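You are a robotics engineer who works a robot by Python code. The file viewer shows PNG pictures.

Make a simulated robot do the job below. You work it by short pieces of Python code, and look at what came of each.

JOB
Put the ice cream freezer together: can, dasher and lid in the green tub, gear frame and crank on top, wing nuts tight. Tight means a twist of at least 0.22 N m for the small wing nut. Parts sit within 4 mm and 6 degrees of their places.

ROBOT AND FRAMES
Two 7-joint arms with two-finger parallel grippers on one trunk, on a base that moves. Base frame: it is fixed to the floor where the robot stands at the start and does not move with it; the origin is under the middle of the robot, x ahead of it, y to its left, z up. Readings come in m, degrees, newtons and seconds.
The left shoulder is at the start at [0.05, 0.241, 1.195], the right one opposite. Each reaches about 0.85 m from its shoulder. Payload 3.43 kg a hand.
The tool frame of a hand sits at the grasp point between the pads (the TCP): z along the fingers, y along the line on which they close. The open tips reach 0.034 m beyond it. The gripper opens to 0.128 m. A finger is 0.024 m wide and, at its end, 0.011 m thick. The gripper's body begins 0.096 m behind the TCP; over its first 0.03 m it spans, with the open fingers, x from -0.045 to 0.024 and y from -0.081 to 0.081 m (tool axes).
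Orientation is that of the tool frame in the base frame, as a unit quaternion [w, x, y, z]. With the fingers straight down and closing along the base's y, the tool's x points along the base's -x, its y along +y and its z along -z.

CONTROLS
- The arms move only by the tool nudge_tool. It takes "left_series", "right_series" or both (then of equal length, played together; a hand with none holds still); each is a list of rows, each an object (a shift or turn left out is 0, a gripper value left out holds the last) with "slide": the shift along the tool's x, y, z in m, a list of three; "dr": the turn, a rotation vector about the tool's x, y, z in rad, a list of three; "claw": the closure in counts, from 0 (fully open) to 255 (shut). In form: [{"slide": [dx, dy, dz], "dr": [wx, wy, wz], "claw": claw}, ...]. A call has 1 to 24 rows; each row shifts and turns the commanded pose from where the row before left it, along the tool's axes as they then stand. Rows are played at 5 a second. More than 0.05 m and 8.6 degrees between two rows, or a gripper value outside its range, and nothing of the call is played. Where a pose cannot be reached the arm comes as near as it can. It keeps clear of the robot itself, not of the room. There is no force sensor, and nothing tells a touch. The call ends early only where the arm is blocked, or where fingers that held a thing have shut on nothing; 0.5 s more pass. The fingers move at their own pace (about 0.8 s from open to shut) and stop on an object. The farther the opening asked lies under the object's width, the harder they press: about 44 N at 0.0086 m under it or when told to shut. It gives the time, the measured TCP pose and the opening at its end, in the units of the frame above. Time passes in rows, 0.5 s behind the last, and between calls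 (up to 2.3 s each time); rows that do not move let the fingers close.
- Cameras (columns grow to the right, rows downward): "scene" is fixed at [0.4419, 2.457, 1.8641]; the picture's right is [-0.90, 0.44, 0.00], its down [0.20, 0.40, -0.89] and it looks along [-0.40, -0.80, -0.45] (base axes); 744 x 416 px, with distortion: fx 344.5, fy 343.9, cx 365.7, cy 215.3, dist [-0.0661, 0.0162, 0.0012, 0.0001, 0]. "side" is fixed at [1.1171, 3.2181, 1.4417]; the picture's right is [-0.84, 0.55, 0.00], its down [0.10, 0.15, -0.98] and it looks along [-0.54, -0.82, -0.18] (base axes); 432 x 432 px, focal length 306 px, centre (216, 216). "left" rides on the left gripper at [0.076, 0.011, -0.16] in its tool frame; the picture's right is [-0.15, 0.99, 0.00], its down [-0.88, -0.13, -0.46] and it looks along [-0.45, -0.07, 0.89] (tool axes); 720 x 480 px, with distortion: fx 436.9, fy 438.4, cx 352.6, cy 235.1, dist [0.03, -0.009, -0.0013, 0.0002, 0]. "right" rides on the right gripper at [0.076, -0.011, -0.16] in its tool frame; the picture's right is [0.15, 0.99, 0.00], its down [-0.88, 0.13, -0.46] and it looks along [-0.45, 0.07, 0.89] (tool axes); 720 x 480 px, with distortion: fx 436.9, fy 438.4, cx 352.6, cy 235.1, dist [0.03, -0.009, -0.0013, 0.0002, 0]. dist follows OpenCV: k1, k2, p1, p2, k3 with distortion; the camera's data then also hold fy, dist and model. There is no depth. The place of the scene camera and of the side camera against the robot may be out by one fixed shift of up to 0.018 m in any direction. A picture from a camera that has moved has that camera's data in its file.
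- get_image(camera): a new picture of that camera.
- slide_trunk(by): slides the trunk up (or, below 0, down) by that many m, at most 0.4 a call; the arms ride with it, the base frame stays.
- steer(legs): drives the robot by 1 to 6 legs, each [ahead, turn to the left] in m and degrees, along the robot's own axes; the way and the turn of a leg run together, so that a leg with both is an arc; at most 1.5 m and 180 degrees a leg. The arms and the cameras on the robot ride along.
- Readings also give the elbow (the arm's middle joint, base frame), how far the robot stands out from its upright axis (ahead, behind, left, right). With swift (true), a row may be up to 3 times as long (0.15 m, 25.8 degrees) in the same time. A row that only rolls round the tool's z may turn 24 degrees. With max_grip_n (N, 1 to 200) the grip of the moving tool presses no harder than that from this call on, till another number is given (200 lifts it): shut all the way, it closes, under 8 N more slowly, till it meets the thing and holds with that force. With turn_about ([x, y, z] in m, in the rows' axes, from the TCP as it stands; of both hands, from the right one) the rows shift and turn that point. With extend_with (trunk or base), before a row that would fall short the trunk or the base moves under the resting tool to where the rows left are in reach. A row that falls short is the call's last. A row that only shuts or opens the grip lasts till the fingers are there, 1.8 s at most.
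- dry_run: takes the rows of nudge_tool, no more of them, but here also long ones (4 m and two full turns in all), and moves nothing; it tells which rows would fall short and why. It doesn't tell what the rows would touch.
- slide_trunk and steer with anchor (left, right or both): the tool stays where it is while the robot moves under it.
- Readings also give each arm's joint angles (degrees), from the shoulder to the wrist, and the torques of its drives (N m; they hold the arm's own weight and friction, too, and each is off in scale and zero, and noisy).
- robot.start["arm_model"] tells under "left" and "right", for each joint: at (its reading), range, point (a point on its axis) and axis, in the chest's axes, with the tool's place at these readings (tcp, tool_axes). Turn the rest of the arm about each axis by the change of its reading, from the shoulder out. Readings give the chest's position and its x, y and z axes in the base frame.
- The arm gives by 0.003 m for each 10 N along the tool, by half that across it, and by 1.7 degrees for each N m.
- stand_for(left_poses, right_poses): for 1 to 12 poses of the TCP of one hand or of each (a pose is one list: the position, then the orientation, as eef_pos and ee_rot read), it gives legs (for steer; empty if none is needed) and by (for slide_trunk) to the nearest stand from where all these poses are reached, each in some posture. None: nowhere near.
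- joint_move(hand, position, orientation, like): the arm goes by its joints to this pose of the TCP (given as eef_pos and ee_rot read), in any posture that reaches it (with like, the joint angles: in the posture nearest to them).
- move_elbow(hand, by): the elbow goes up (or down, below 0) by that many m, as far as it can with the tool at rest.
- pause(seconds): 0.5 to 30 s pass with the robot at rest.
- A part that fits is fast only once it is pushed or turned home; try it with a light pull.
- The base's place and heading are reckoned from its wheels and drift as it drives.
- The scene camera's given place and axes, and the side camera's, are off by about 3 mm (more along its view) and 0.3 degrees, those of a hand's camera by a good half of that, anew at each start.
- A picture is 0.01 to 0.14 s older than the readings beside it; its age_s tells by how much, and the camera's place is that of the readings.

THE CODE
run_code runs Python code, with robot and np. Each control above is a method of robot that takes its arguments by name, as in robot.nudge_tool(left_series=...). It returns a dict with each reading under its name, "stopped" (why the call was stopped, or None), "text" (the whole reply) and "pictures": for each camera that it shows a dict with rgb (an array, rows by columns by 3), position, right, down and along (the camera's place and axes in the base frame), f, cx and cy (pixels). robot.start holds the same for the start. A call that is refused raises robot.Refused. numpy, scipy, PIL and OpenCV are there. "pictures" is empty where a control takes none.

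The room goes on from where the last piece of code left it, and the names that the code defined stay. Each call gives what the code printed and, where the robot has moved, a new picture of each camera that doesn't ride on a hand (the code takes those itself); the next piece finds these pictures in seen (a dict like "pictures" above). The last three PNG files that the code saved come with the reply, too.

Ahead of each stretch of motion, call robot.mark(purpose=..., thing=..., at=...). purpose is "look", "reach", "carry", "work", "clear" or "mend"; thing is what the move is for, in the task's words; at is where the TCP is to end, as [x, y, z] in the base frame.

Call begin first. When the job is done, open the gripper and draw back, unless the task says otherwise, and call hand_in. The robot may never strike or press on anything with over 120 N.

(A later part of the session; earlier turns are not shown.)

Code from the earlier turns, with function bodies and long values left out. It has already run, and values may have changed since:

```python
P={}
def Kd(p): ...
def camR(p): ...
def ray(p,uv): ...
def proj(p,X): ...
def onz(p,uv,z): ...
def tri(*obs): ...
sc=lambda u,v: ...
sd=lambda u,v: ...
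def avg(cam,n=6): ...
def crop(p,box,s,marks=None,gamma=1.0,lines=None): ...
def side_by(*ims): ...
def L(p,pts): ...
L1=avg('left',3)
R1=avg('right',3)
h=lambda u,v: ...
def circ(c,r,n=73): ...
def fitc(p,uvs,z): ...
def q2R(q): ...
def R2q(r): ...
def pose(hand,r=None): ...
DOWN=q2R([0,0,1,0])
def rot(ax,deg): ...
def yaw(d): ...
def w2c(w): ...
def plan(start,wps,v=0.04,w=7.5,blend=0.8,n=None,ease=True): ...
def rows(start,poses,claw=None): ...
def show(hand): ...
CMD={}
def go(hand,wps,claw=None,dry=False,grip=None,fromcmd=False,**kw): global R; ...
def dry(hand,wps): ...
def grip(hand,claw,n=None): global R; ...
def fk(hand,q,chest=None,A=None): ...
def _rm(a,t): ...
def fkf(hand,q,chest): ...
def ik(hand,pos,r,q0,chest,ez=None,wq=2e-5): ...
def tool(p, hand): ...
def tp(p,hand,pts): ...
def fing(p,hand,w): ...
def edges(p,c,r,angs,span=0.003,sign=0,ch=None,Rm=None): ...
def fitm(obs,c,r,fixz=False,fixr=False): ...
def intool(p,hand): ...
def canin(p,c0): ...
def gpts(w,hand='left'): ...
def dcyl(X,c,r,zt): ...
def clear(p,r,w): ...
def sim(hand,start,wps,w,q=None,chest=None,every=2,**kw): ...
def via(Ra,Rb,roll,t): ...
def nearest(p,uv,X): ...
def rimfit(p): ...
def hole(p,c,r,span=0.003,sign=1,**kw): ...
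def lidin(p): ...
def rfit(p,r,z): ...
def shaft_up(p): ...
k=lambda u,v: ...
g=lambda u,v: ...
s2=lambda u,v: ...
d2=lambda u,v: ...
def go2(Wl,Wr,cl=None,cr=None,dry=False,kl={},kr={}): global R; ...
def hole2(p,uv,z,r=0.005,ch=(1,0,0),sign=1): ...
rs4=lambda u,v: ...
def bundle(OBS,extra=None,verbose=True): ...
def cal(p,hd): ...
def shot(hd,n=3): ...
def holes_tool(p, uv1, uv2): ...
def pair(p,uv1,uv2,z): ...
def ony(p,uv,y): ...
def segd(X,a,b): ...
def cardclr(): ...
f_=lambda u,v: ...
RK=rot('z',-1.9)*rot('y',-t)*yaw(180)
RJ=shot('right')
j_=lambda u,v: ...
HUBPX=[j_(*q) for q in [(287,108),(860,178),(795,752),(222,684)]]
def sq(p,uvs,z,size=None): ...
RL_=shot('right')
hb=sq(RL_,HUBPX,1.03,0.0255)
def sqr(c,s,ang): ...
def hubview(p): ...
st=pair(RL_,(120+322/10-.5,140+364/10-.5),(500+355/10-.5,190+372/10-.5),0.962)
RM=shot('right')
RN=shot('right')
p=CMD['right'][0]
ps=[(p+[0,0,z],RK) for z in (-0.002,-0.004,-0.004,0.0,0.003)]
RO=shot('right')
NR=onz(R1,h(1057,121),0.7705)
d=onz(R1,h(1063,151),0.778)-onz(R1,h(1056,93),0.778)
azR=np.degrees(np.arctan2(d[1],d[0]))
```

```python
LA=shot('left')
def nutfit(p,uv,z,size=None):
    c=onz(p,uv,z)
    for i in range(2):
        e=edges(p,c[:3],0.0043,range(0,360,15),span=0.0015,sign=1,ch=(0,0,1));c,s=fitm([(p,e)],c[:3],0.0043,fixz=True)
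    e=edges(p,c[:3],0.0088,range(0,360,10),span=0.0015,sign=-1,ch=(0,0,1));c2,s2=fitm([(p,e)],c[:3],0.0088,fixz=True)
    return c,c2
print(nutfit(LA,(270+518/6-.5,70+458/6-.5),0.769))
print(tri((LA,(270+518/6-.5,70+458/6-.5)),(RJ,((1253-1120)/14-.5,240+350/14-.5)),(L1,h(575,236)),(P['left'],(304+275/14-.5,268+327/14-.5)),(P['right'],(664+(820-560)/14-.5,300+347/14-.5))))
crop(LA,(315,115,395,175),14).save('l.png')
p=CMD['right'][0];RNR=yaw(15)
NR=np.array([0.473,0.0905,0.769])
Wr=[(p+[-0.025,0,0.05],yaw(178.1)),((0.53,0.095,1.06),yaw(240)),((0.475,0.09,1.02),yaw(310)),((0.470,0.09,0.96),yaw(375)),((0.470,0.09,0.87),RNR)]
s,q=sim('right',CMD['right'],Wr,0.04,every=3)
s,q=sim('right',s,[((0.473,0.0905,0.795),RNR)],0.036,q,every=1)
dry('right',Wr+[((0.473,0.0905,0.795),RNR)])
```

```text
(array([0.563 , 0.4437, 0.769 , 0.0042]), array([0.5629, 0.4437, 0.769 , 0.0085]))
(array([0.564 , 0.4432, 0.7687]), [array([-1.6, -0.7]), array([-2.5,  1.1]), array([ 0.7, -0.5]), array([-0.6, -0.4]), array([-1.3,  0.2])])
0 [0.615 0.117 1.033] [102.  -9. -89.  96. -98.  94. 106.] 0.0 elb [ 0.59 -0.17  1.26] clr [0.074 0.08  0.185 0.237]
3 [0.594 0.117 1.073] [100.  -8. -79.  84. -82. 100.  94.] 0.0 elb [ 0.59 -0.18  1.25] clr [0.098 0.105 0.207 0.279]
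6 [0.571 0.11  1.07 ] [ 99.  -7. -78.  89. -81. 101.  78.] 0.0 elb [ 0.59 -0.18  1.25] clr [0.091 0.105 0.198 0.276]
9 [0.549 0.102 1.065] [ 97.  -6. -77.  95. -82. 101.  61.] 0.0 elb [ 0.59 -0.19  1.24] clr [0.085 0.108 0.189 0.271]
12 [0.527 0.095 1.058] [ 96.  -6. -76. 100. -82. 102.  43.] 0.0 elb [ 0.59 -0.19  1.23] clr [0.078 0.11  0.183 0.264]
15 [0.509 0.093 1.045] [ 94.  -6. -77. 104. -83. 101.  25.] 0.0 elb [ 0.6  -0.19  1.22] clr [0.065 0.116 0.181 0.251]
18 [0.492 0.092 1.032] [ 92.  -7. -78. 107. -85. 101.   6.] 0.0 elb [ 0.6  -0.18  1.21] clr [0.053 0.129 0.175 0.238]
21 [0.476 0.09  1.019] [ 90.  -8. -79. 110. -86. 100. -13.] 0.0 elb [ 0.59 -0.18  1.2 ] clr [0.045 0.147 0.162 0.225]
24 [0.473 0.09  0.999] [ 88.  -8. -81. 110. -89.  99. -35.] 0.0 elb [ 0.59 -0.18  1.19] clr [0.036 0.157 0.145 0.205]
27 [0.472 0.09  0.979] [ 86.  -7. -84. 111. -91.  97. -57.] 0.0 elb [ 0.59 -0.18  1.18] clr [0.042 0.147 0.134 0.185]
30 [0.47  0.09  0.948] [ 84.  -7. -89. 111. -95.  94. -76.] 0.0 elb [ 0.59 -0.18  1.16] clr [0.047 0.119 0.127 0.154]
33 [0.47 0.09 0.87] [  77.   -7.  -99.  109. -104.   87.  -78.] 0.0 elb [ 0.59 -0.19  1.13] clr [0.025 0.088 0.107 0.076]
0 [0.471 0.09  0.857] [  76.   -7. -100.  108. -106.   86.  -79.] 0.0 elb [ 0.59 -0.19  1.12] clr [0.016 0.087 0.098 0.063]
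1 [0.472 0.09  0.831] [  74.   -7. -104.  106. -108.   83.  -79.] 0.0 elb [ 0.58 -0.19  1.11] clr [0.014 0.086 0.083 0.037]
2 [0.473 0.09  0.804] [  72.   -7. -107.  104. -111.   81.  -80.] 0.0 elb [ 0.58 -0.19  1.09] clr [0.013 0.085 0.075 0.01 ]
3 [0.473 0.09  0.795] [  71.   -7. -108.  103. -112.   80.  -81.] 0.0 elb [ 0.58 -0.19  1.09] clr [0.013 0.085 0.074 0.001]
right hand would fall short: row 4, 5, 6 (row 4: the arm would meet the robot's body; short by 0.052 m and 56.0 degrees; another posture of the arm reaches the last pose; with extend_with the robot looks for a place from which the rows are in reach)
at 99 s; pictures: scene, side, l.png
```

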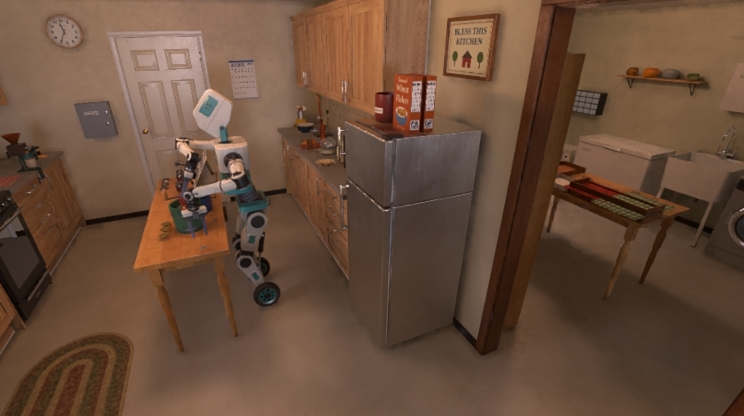

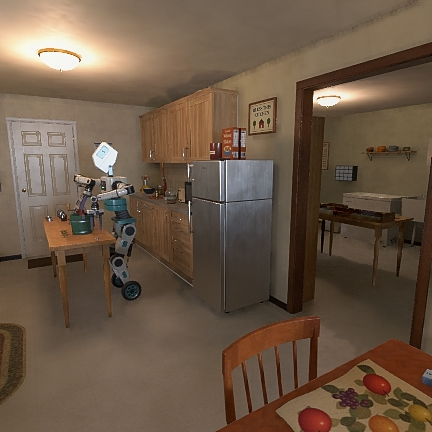

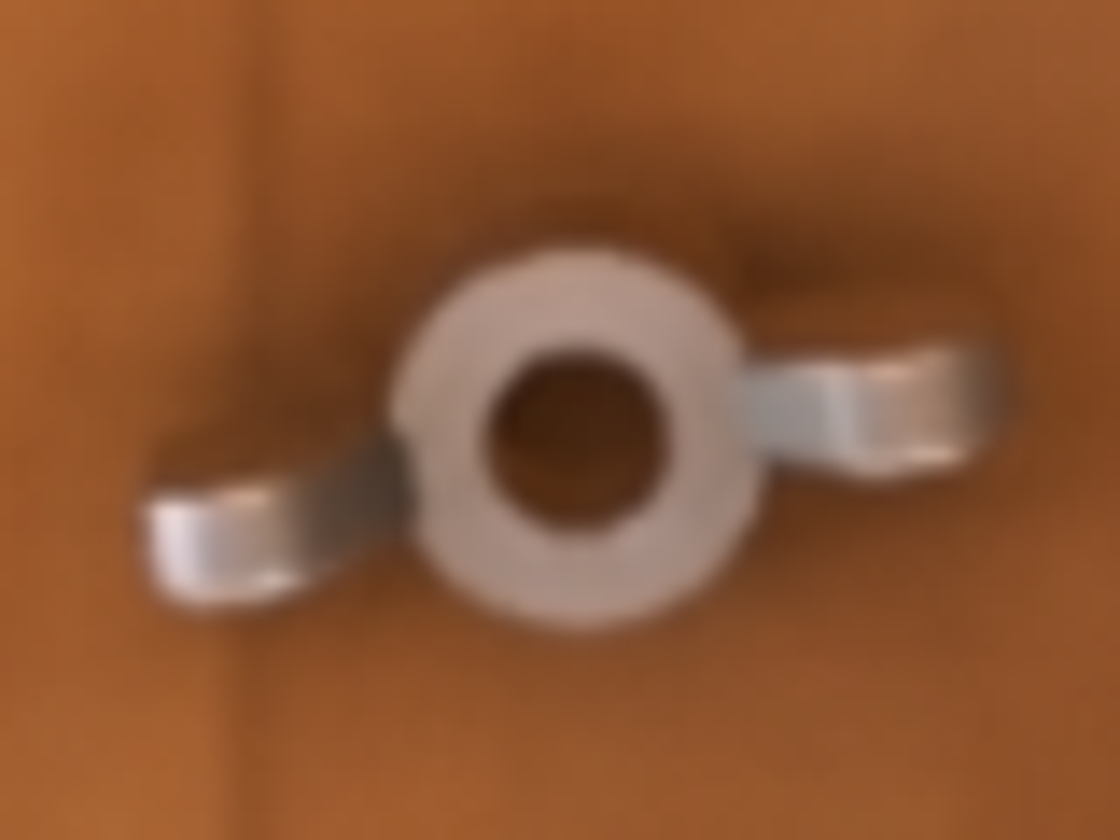

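```python
a_=lambda u,v:(315+u/14-.5,115+v/14-.5)
d=onz(LA,a_(215,548),0.777)-onz(LA,a_(905,415),0.777);azN=np.degrees(np.arctan2(d[1],d[0]));print(azN,np.linalg.norm(onz(LA,a_(145,545),0.774)-onz(LA,a_(1012,385),0.774)))
NL=nutfit(LA,(270+518/6-.5,70+458/6-.5),0.769)[1]
a,r=tool(LA,'left');print(a,CMD['left'][0])
yawcam=np.degrees((r*DOWN.inv()).as_rotvec()[2]);YL=99.105+(azN+90-yawcam);print(yawcam,YL)
tg=np.array([NL[0],NL[1],0.7965])
Wl=[(CMD['left'][0]+(tg-a)*[1,1,0.5],yaw(YL)),(CMD['left'][0]+tg-a,yaw(YL))]
p=CMD['right'][0]
Wr=[(p+[-0.012,0,0.04],via(RK,RNR,-197,0.06)),((0.58,0.07,1.08),via(RK,RNR,-197,0.37)),((0.565,0.03,1.075),via(RK,RNR,-197,0.68)),((0.555,0.0,1.07),yaw(5))]
pr=plan(CMD['right'],Wr,n=24,ease=False);pl=plan(CMD['left'],Wl,n=8);pl=pl+[pl[-1]]*16
rr_=rows(CMD['right'],pr,{8:w2c(0.036)});print(max(np.degrees(np.linalg.norm(x['dr'])) for x in rr_),[x[0].round(3) for x in pr[:4]])
print(robot.dry_run(left_series=rows(CMD['left'],pl),right_series=rr_)['text'])
```

```text
11.718481387560907 0.039054298881302026
[0.5648 0.4458 0.8797] [0.565 0.444 0.88 ]
98.98497341529135 101.83850797226955
7.8516242938399365 [array([0.611, 0.117, 1.052]), array([0.605, 0.114, 1.066]), array([0.602, 0.108, 1.069]), array([0.598, 0.102, 1.07 ])]
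every row is in reach
at 99 s; pictures: scene, side
```

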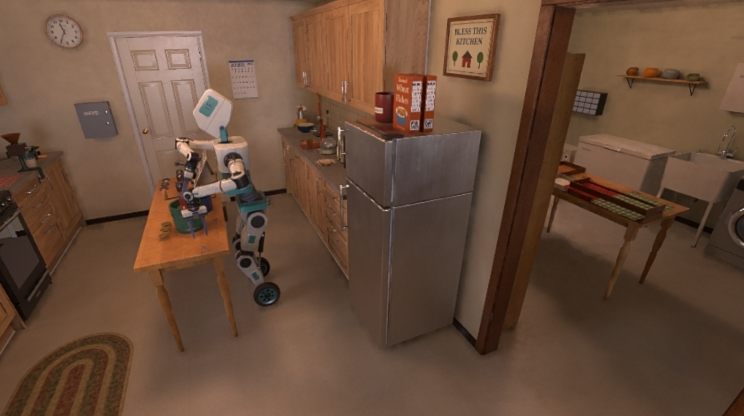

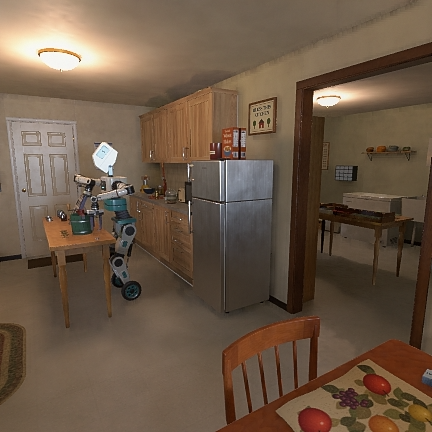

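```python
pl=plan(CMD['left'],Wl,n=12);pl=[CMD['left']]*12+pl
robot.mark(purpose='reach',thing='wing nut',at=tg.tolist())
R=robot.nudge_tool(left_series=rows(CMD['left'],pl),right_series=rr_);CMD['left']=pl[-1];CMD['right']=pr[-1];show('left');show('right')
LB=shot('left');T=intool(LB,'left');a,r=tool(LB,'left');print(a)
uv=proj(T,[0,0,0.0275])[0]
for z in (0.0255,0.0275,0.0295):print(nutfit(T,uv,z))
crop(LB,(270,140,430,260),8,lines=[proj(T,circ((0,0,0.0275),0.0085))]+fing(LB,'left',R['left_gripper_width'])).save('l.png')
RQ=shot('right');crop(RQ,(0,0,720,480),2).save('r.png')
```

```text
left t 104.5 pos [0.5639 0.4421 0.7955] rv(from down) [ -0.     0.13 101.77] w 0.0594 stop None
   q [75.4, 86.6, -106.5, 111.1, 76.9, -61.6, 129.9] tau [5.11, 3.25, 8.01, 0.12, -0.05, 0.14, 0.08] elb [0.3235, 0.549, 1.1796] chest [0.2375, -0.0006, 1.1947]
right t 104.5 pos [0.5552 0.0011 1.0703] rv(from down) [-0.11  0.11  5.16] w 0.0356 stop None
   q [101.3, 13.2, -79.3, 110.9, -74.7, 98.2, -85.5] tau [11.88, 0.96, 6.43, -0.91, -0.04, -0.05, 0.08] elb [0.586, -0.2949, 1.2564] chest [0.2375, -0.0006, 1.1947]
[0.5629 0.4422 0.7936]
(array([-0.0016, -0.0009,  0.0255,  0.0042]), array([-0.0016, -0.0009,  0.0255,  0.0085]))
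(array([-0.0025, -0.001 ,  0.0275,  0.0043]), array([-0.0025, -0.001 ,  0.0275,  0.0086]))
(array([-0.0033, -0.0011,  0.0295,  0.0043]), array([-0.0033, -0.0011,  0.0295,  0.0087]))
at 104 s; pictures: scene, side, l.png, r.png
```

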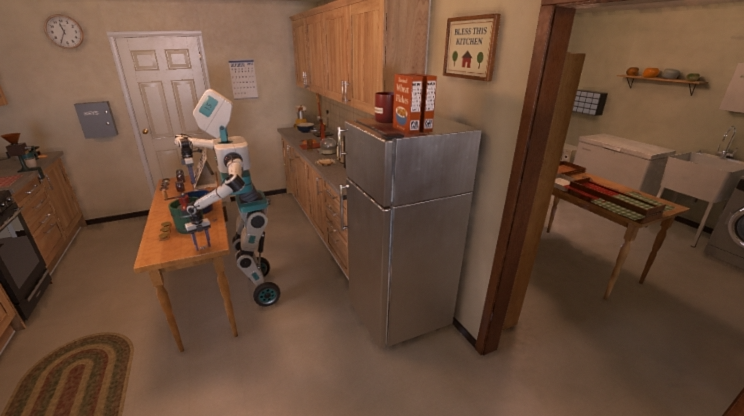

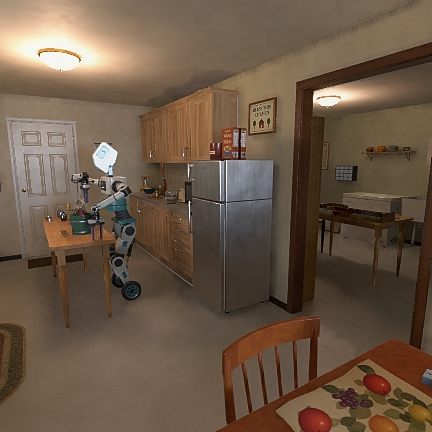

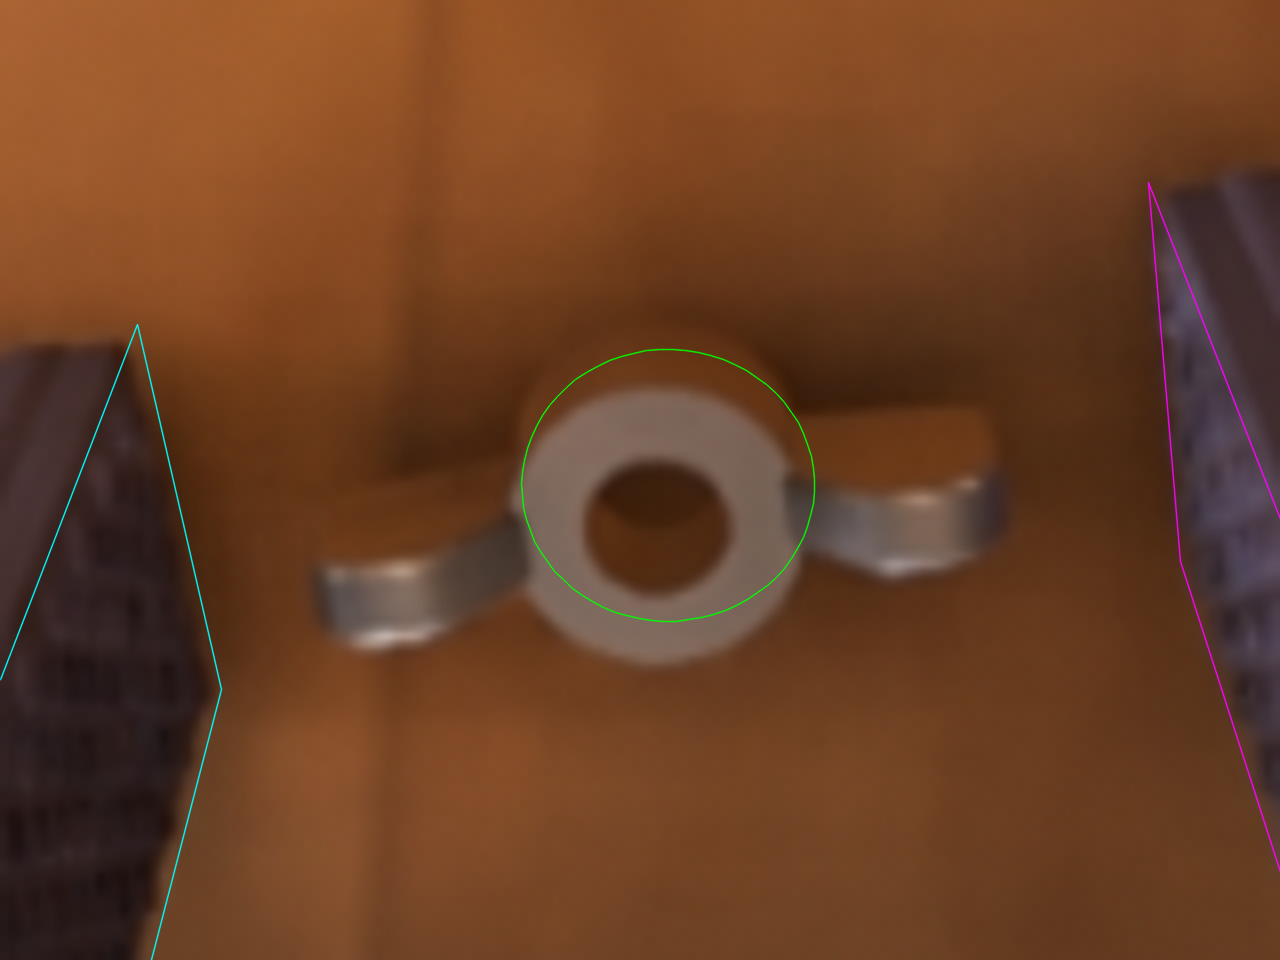

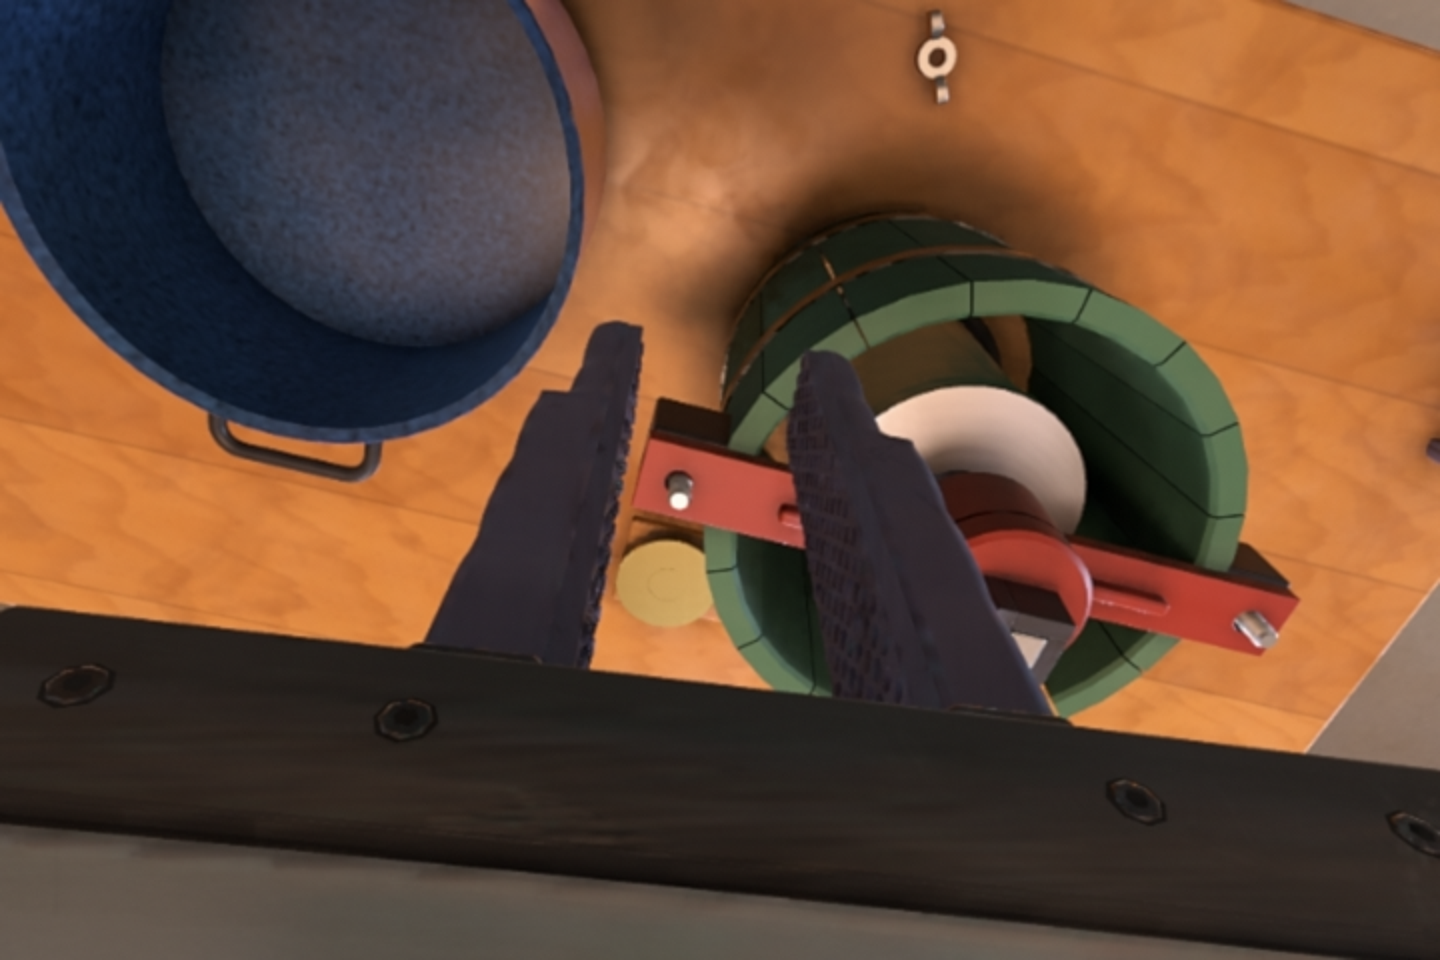

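```python
p=CMD['left'][0]+CMD['left'][1].apply([-0.0017,-0.0009,-0.0008]);ps=[(p,yaw(YL))]
R=robot.nudge_tool(left_series=rows(CMD['left'],ps)+[{'claw':255}]);CMD['left']=ps[-1];show('left')
LC=shot('left');T=intool(LC,'left');a,r=tool(LC,'left');print(a)
for z in (0.0255,0.0275):print(nutfit(T,proj(T,[0,0,0.0265])[0],z))
crop(LC,(270,140,430,260),8,lines=[proj(T,circ((0,0,0.0265),0.0085))]).save('l.png')
SL=np.array([0.633,0.229,0.962])
W=[(p+[0,0,0.06],yaw(YL)),((0.59,0.37,0.98),yaw(YL)),((0.622,0.275,1.03),yaw(YL)),((0.630,0.243,1.012),yaw(YL))]
go('left',W,fromcmd=True,dry=True);sim('left',CMD['left'],W,0.04)
```

```text
left t 106.0 pos [0.5628 0.4428 0.7962] rv(from down) [ -0.     0.13 101.77] w 0.0384 stop None
   q [75.3, 86.7, -106.4, 111.0, 77.0, -61.6, 129.7] tau [4.97, 2.3, 8.23, 0.14, 0.0, -0.01, 0.02] elb [0.3235, 0.549, 1.1796] chest [0.2375, -0.0008, 1.1947]
[0.5635 0.4428 0.7945]
(array([ 0.0003, -0.    ,  0.0255,  0.0042]), array([ 0.0003, -0.0001,  0.0255,  0.0085]))
(array([-0.0006, -0.0002,  0.0275,  0.0043]), array([-0.0005, -0.0002,  0.0275,  0.0086]))
11 rows every row is in reach
0 [0.564 0.444 0.816] [  77.   89. -105.  113.   78.  -65.  129.] 0.0 elb [0.32 0.55 1.18] clr [0.133 0.12  0.399 0.022]
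2 [0.569 0.429 0.882] [ 83.  91. -98. 119.  83. -76. 131.] 0.0 elb [0.3  0.55 1.19] clr [0.139 0.12  0.401 0.088]
4 [0.583 0.391 0.945] [ 90.  87. -92. 122.  89. -88. 138.] 0.0 elb [0.33 0.55 1.19] clr [0.159 0.138 0.393 0.151]
6 [0.6   0.341 0.995] [ 95.  78. -88. 123.  95. -95. 147.] 0.0 elb [0.38 0.54 1.2 ] clr [0.111 0.1   0.382 0.201]
8 [0.621 0.277 1.024] [ 98.  65. -86. 120.  98. -98. 158.] 0.0 elb [0.44 0.51 1.22] clr [0.062 0.044 0.332 0.23 ]
10 [0.63  0.243 1.012] [ 97.  58. -87. 119.  97. -96. 163.] 0.0 elb [0.47 0.49 1.22] clr [0.033 0.019 0.297 0.218]
at 106 s; pictures: scene, side, l.png
```

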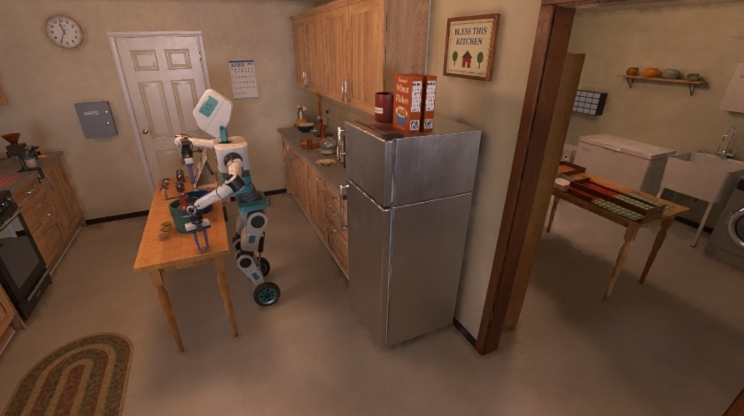

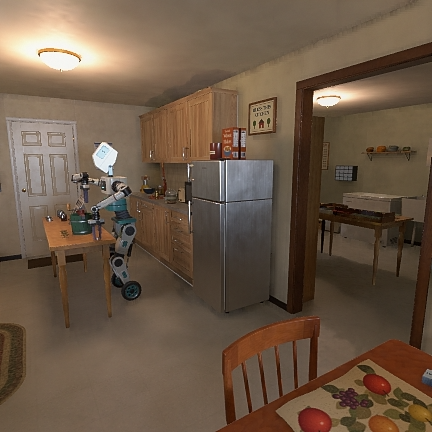

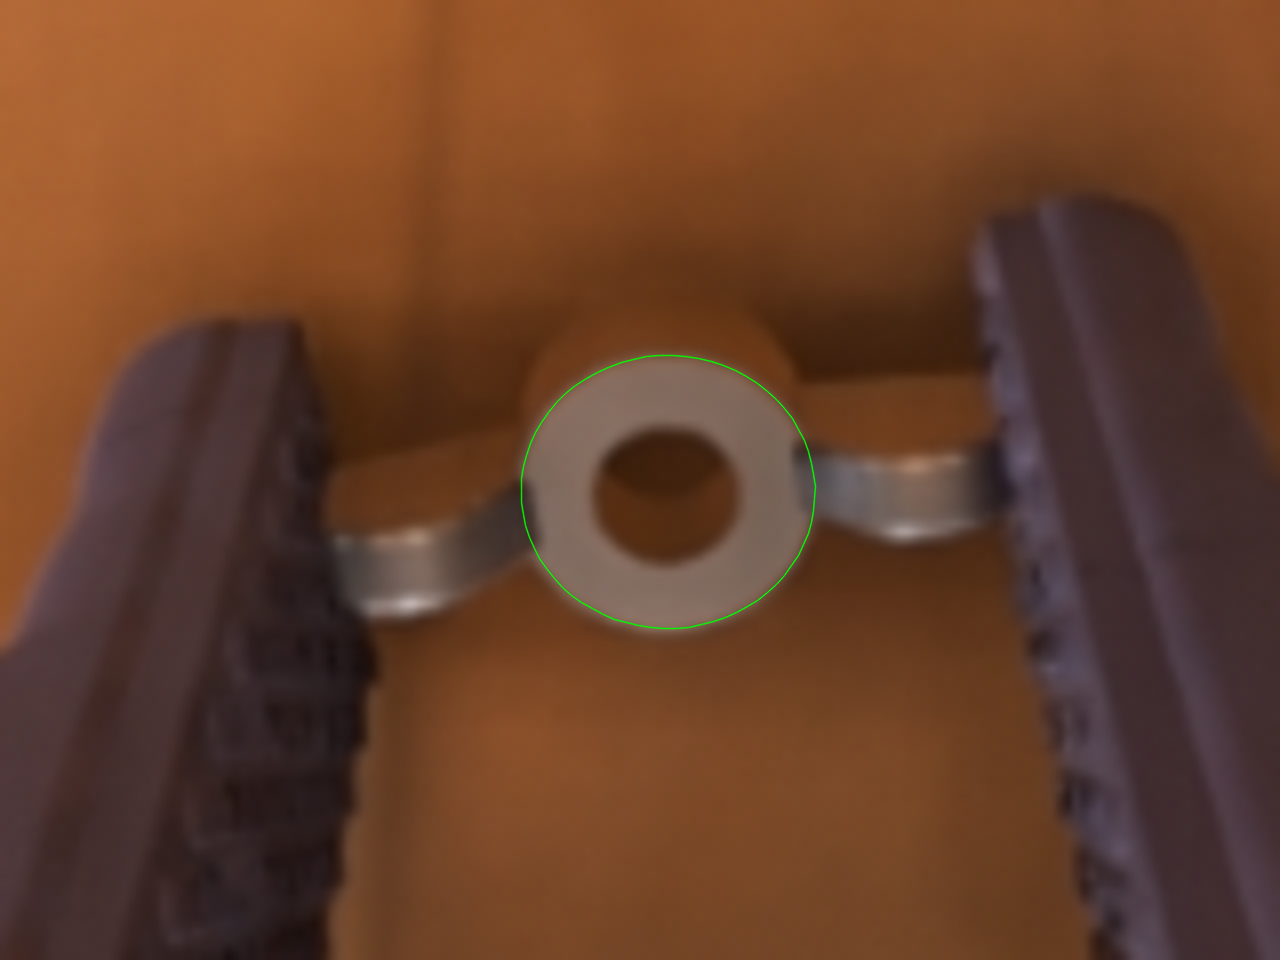

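```python
robot.mark(purpose='carry',thing='wing nut',at=[0.633,0.229,0.996])
Y=99.
W=[(p+[0,0,0.06],yaw(YL)),((0.59,0.37,0.98),yaw(YL)),((0.622,0.275,1.025),yaw(Y)),((0.631,0.240,1.007),yaw(Y))]
go('left',W,fromcmd=True,v=0.033,blend=1.2)
LD=shot('left');RR=shot('right');T=intool(LD,'left');a,r=tool(LD,'left');print(a)
print(nutfit(T,proj(T,[0,0,0.0265])[0],0.0265))
side_by(crop(LD,(290,120,410,240),8,lines=[proj(T,circ((0,0,0.0265),0.0085)),proj(LD,circ(SL,0.0031))]),crop(RR,(580,260,720,400),6.8)).save('l.png')
```

```text
left t 109.1 pos [0.6318 0.2401 1.0076] rv(from down) [-0.13 -0.26 99.33] w 0.0384 stop None
   q [97.6, 57.7, -89.1, 118.6, 96.8, -94.3, 160.6] tau [8.06, -0.58, 9.23, -1.61, 0.0, 0.13, -0.03] elb [0.4734, 0.492, 1.2171] chest [0.2374, -0.0007, 1.1948]
   err mm [0.8 0.1 0.6] deg [ 0.1  -0.24  0.33] []
[0.6313 0.2381 1.0055]
(array([-0.0001, -0.0001,  0.0265,  0.0043]), array([-0.0001, -0.0001,  0.0265,  0.0086]))
at 109 s; pictures: scene, side, l.png
```

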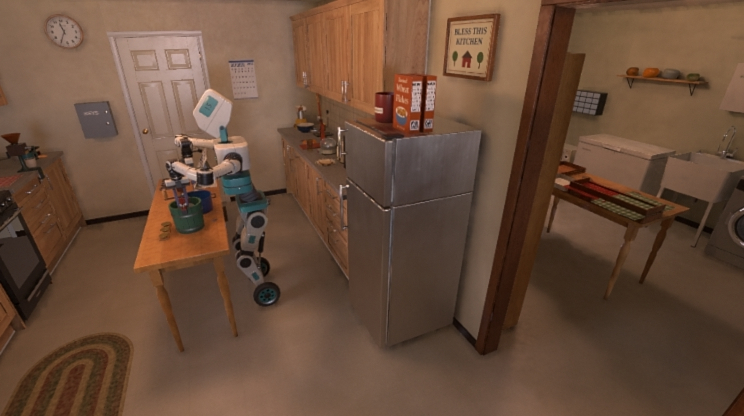

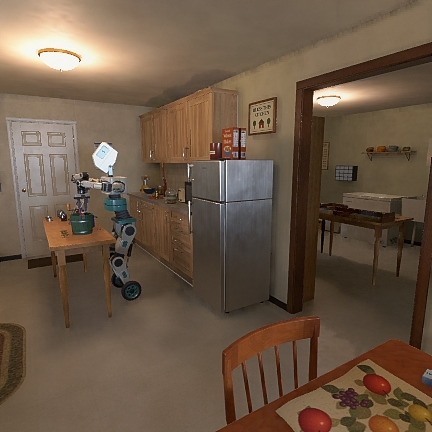

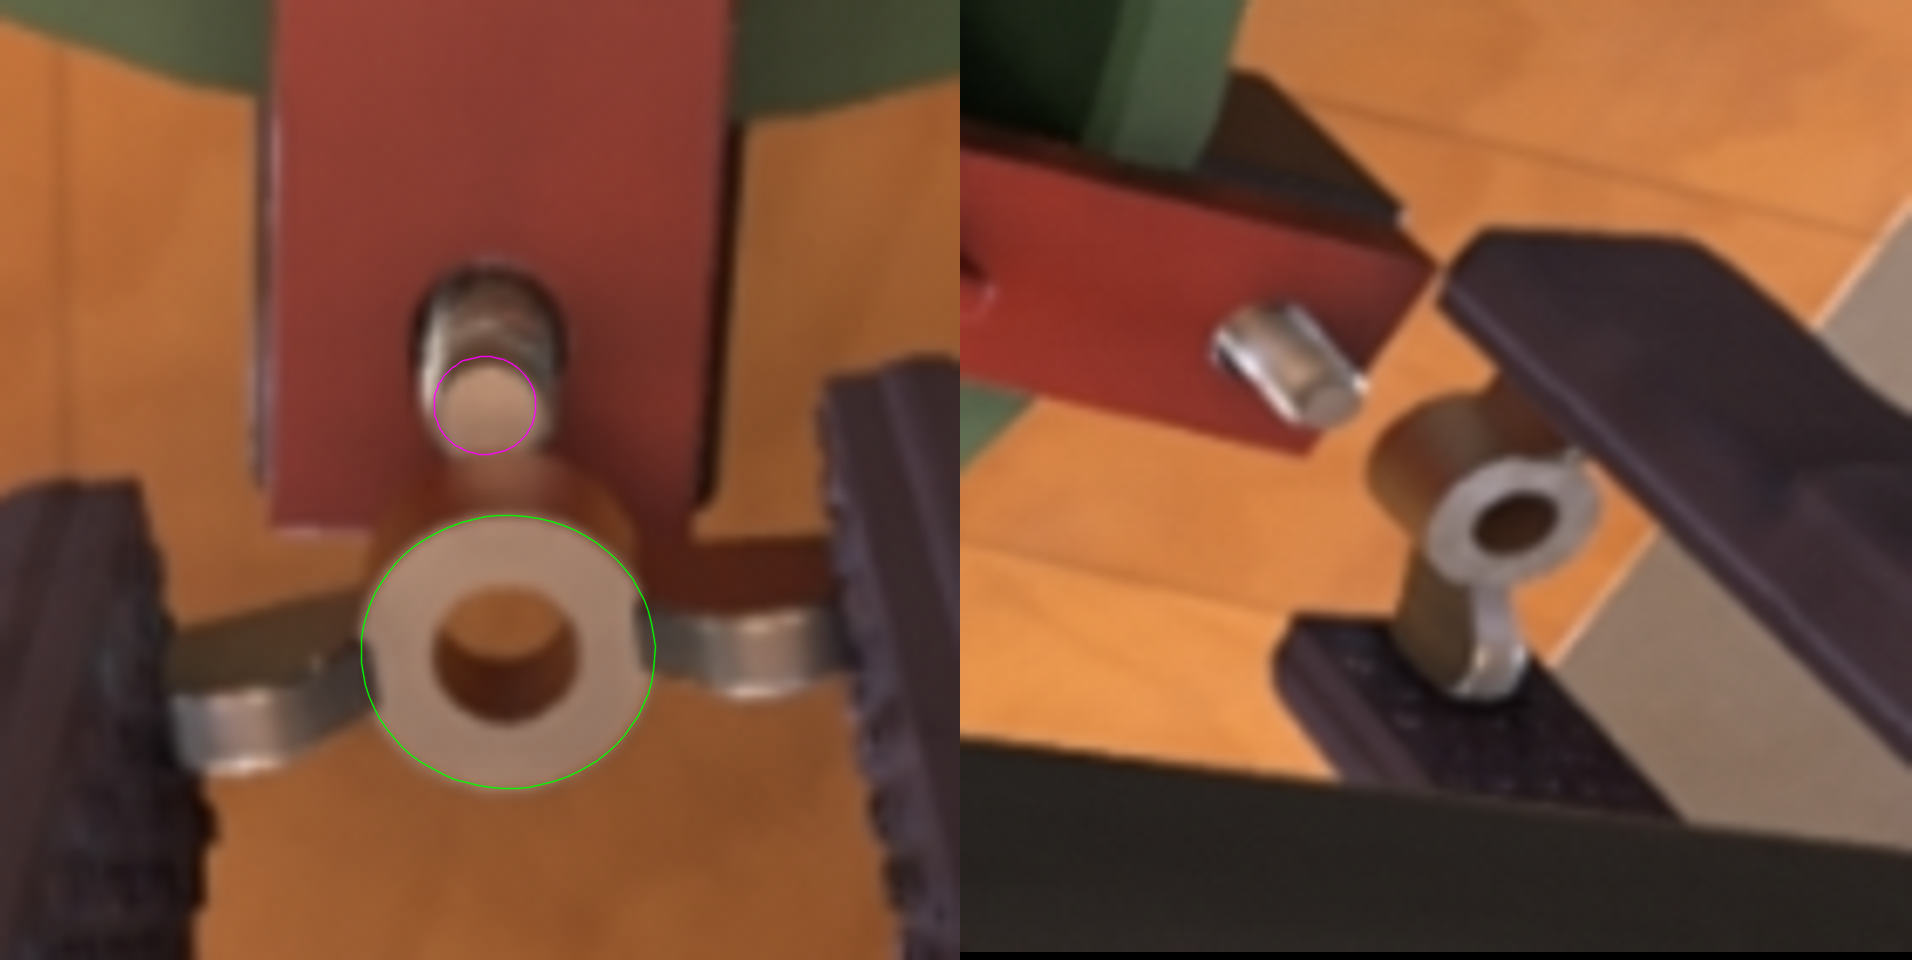

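```python
l_=lambda u,v:(290+u/8-.5,120+v/8-.5)
r_=lambda u,v:(580+(u-960)/6.8-.5,260+v/6.8-.5)
s3=tri((LD,l_(487,412)),(RR,r_(1327,404)));n3=tri((LD,l_(506,655)),(RR,r_(1515,523)));print(s3,n3,s3[0]-n3[0])
print('mono',onz(LD,l_(487,412),0.962)-(a+r.apply([-0.0001,-0.0001,0.0265])))
d=s3[0]-n3[0]
PS=CMD['left'][0]+d+[0,0,0.010]   # command at which the nut's underside is level with the stud's top
print(PS)
go('left',[(PS+[0,0,0.003],yaw(Y)),(PS+[0,0,0.0008],yaw(Y))],v=0.006,fromcmd=True)
def look():
    global LL,RRr
    LL=shot('left');RRr=shot('right');T=intool(LL,'left')
    return side_by(crop(LL,(290,120,410,240),8,gamma=.8),crop(RRr,(580,260,720,400),6.8,gamma=.8))
look().save('l.png')
T=intool(LL,'left');crop(LL,(330,170,376,222),18,gamma=.7,lines=[proj(T,circ((-0.0001,-0.0001,0.0373),0.0031))]).save('a.png')
```

```text
(array([0.6329, 0.2296, 0.9615]), [array([-0., -0.]), array([ 0., -0.])]) (array([0.6314, 0.2377, 0.9804]), [array([0.2, 0.2]), array([-0.2,  0. ])]) [ 0.0015 -0.0081 -0.0189]
mono [ 0.0014 -0.0088 -0.017 ]
[0.6325 0.2319 0.9981]
left t 110.1 pos [0.6321 0.2311 1.    ] rv(from down) [-0.26 -0.13 99.24] w 0.0384 stop None
   q [98.1, 56.7, -91.3, 118.6, 96.4, -92.6, 161.3] tau [7.92, -0.85, 8.68, -2.3, -0.06, 0.03, -0.02] elb [0.4738, 0.4869, 1.2216] chest [0.2374, -0.0009, 1.1948]
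   err mm [-0.4 -0.8  1.1] deg [-0.06 -0.25  0.24] []
at 110 s; pictures: scene, side, l.png, a.png
```

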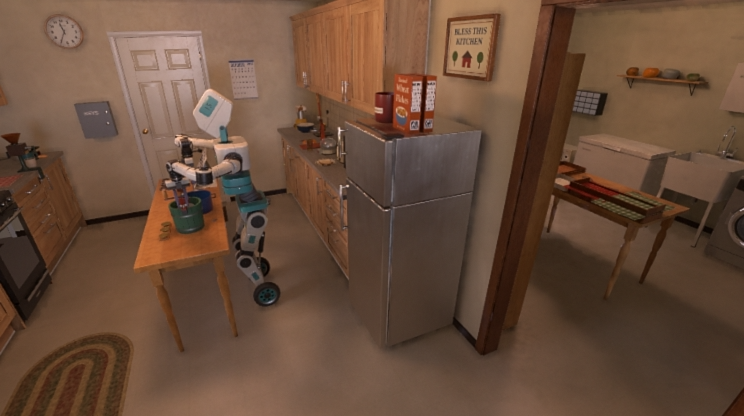

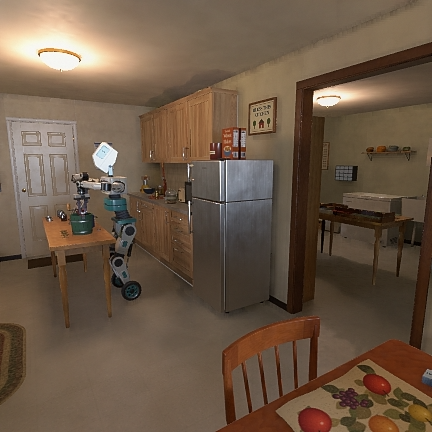

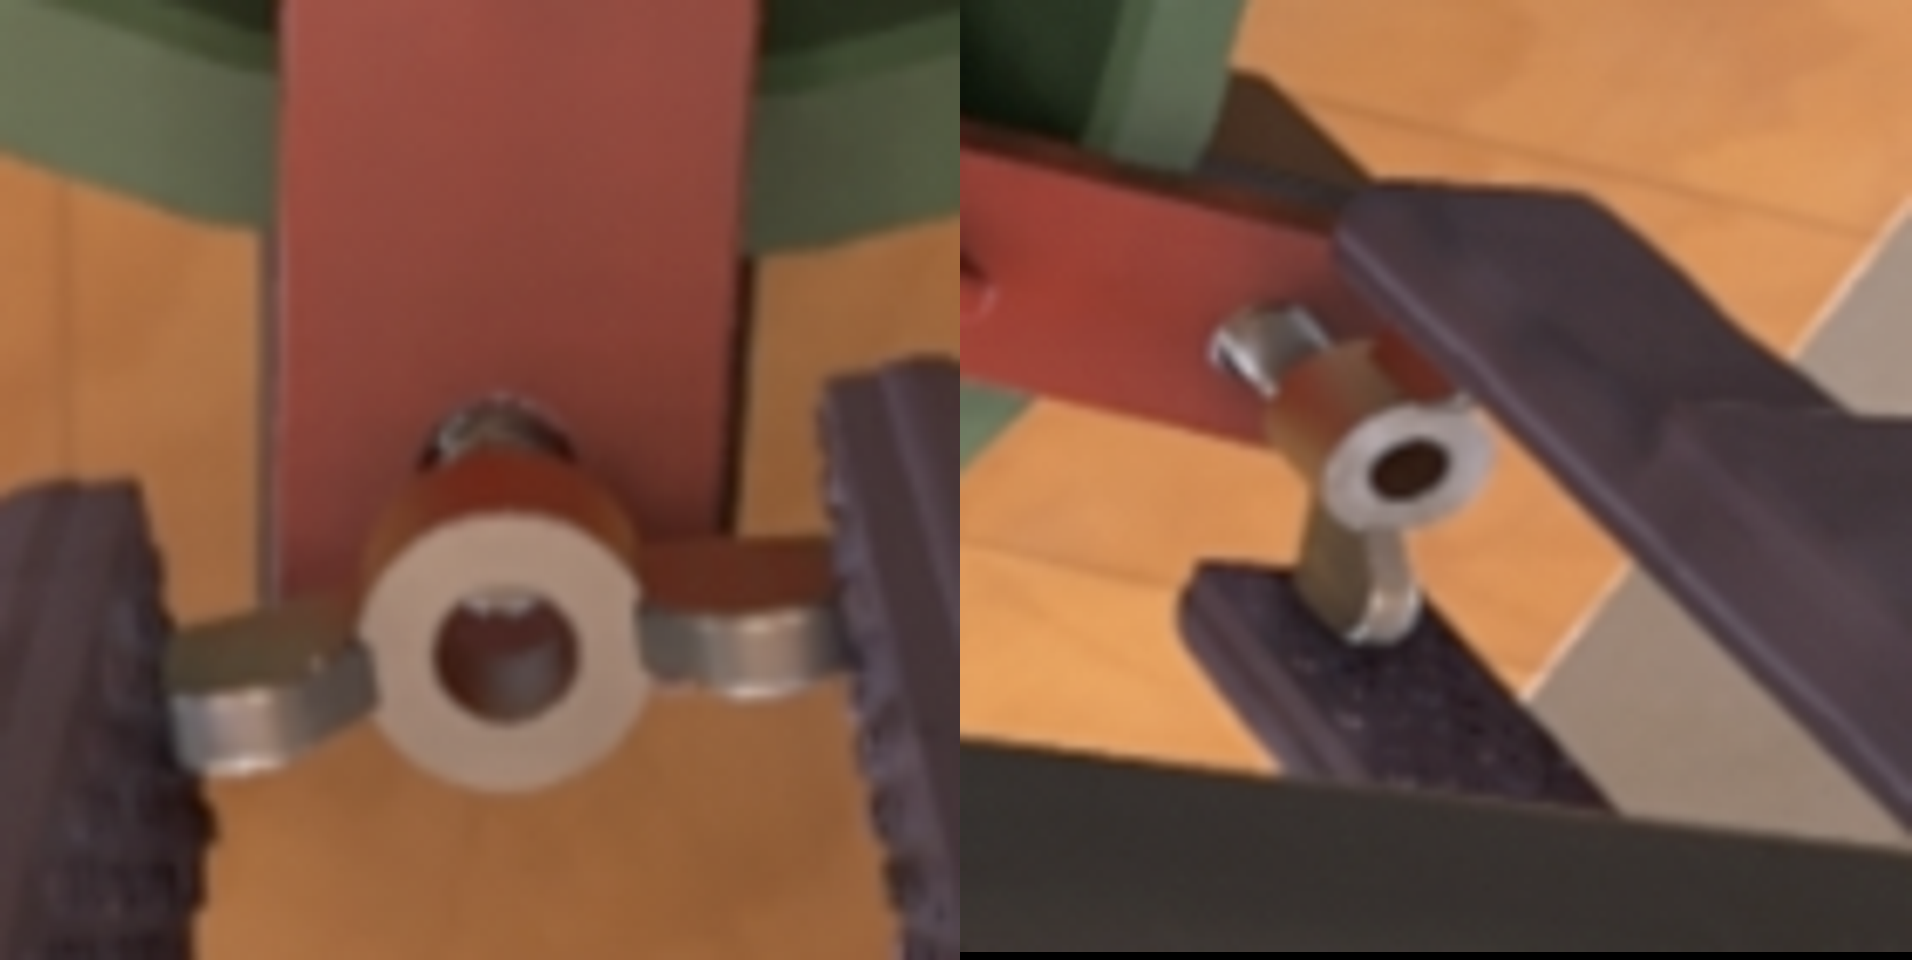

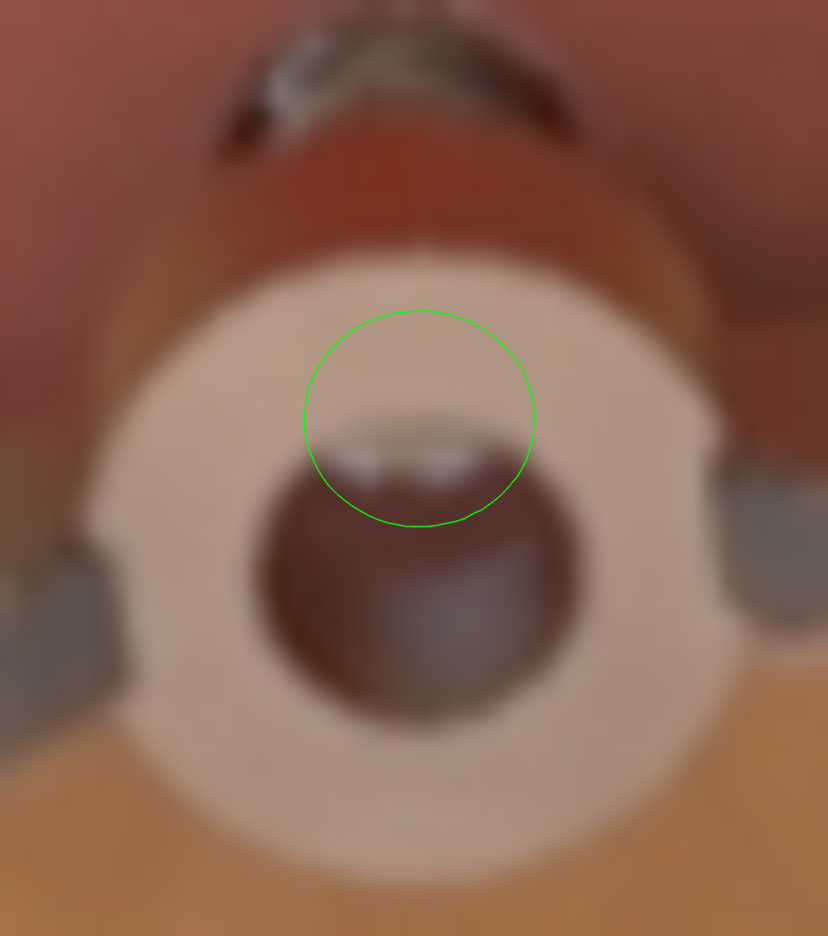

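```python
s3=tri((LL,(330+402/18-.5,170+346/18-.5)),(RRr,r_(1327,404)));n3=tri((LL,l_(506,655)),(RRr,r_(1409,469)));print(s3,n3,s3[0]-n3[0])
print(tool(LL,'left')[0]-tool(LD,'left')[0],CMD['left'][0]-[0.631,0.240,1.007],RRr['position']-RR['position'])
print('hole edge',onz(LD,l_(488,262),0.9496),onz(LL,l_(498,398),0.9496))
print('nut move in right picture',onz(RR,r_(1409,469),0.9804-0.0081)-onz(RR,r_(1515,523),0.9804))
print('stud predicted',(proj(LL,onz(LD,l_(487,412),0.962)+onz(LL,l_(498,398),0.9496)-onz(LD,l_(488,262),0.9496))[0]+.5-[330,170])*18)
```

```text
(array([0.6323, 0.2278, 0.9629]), [array([0.4, 0.4]), array([-0.4,  0.1])]) (array([0.6317, 0.2298, 0.9738]), [array([0.5, 0.6]), array([-0.6,  0.1])]) [ 0.0006 -0.002  -0.0109]
[ 0.0005 -0.0079 -0.0066] [ 0.0015 -0.0081 -0.0081] [-0.     -0.0003 -0.    ]
hole edge [0.633  0.2238 0.9496] [0.6327 0.2224 0.9496]
nut move in right picture [ 0.001  -0.0059 -0.0081]
stud predicted [399.118  347.8112]
at 110 s; pictures: none, as the robot has not moved
```

```python
PS=PS+[0.0006,-0.002,0]
go('left',[(PS+[0,0,0.0002],yaw(Y))],v=0.006,fromcmd=True,ease=False)
look().save('l.png')
T=intool(LL,'left');crop(LL,(330,170,376,222),18,gamma=.7,lines=[proj(T,circ((-0.0001,-0.0001,0.0368),0.0031))]).save('a.png')
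```

```text
left t 110.7 pos [0.6332 0.2315 1.    ] rv(from down) [-0.13 -0.13 99.24] w 0.0384 stop None
   q [98.0, 56.3, -91.3, 118.3, 96.3, -92.5, 161.4] tau [8.01, -1.54, 8.14, -2.51, -0.31, 0.33, 0.07] elb [0.4759, 0.4845, 1.2184] chest [0.2371, -0.0008, 1.1948]
   err mm [0.1 1.6 1.7] deg [ 0.01 -0.16  0.24] []
at 111 s; pictures: scene, side, l.png, a.png
```

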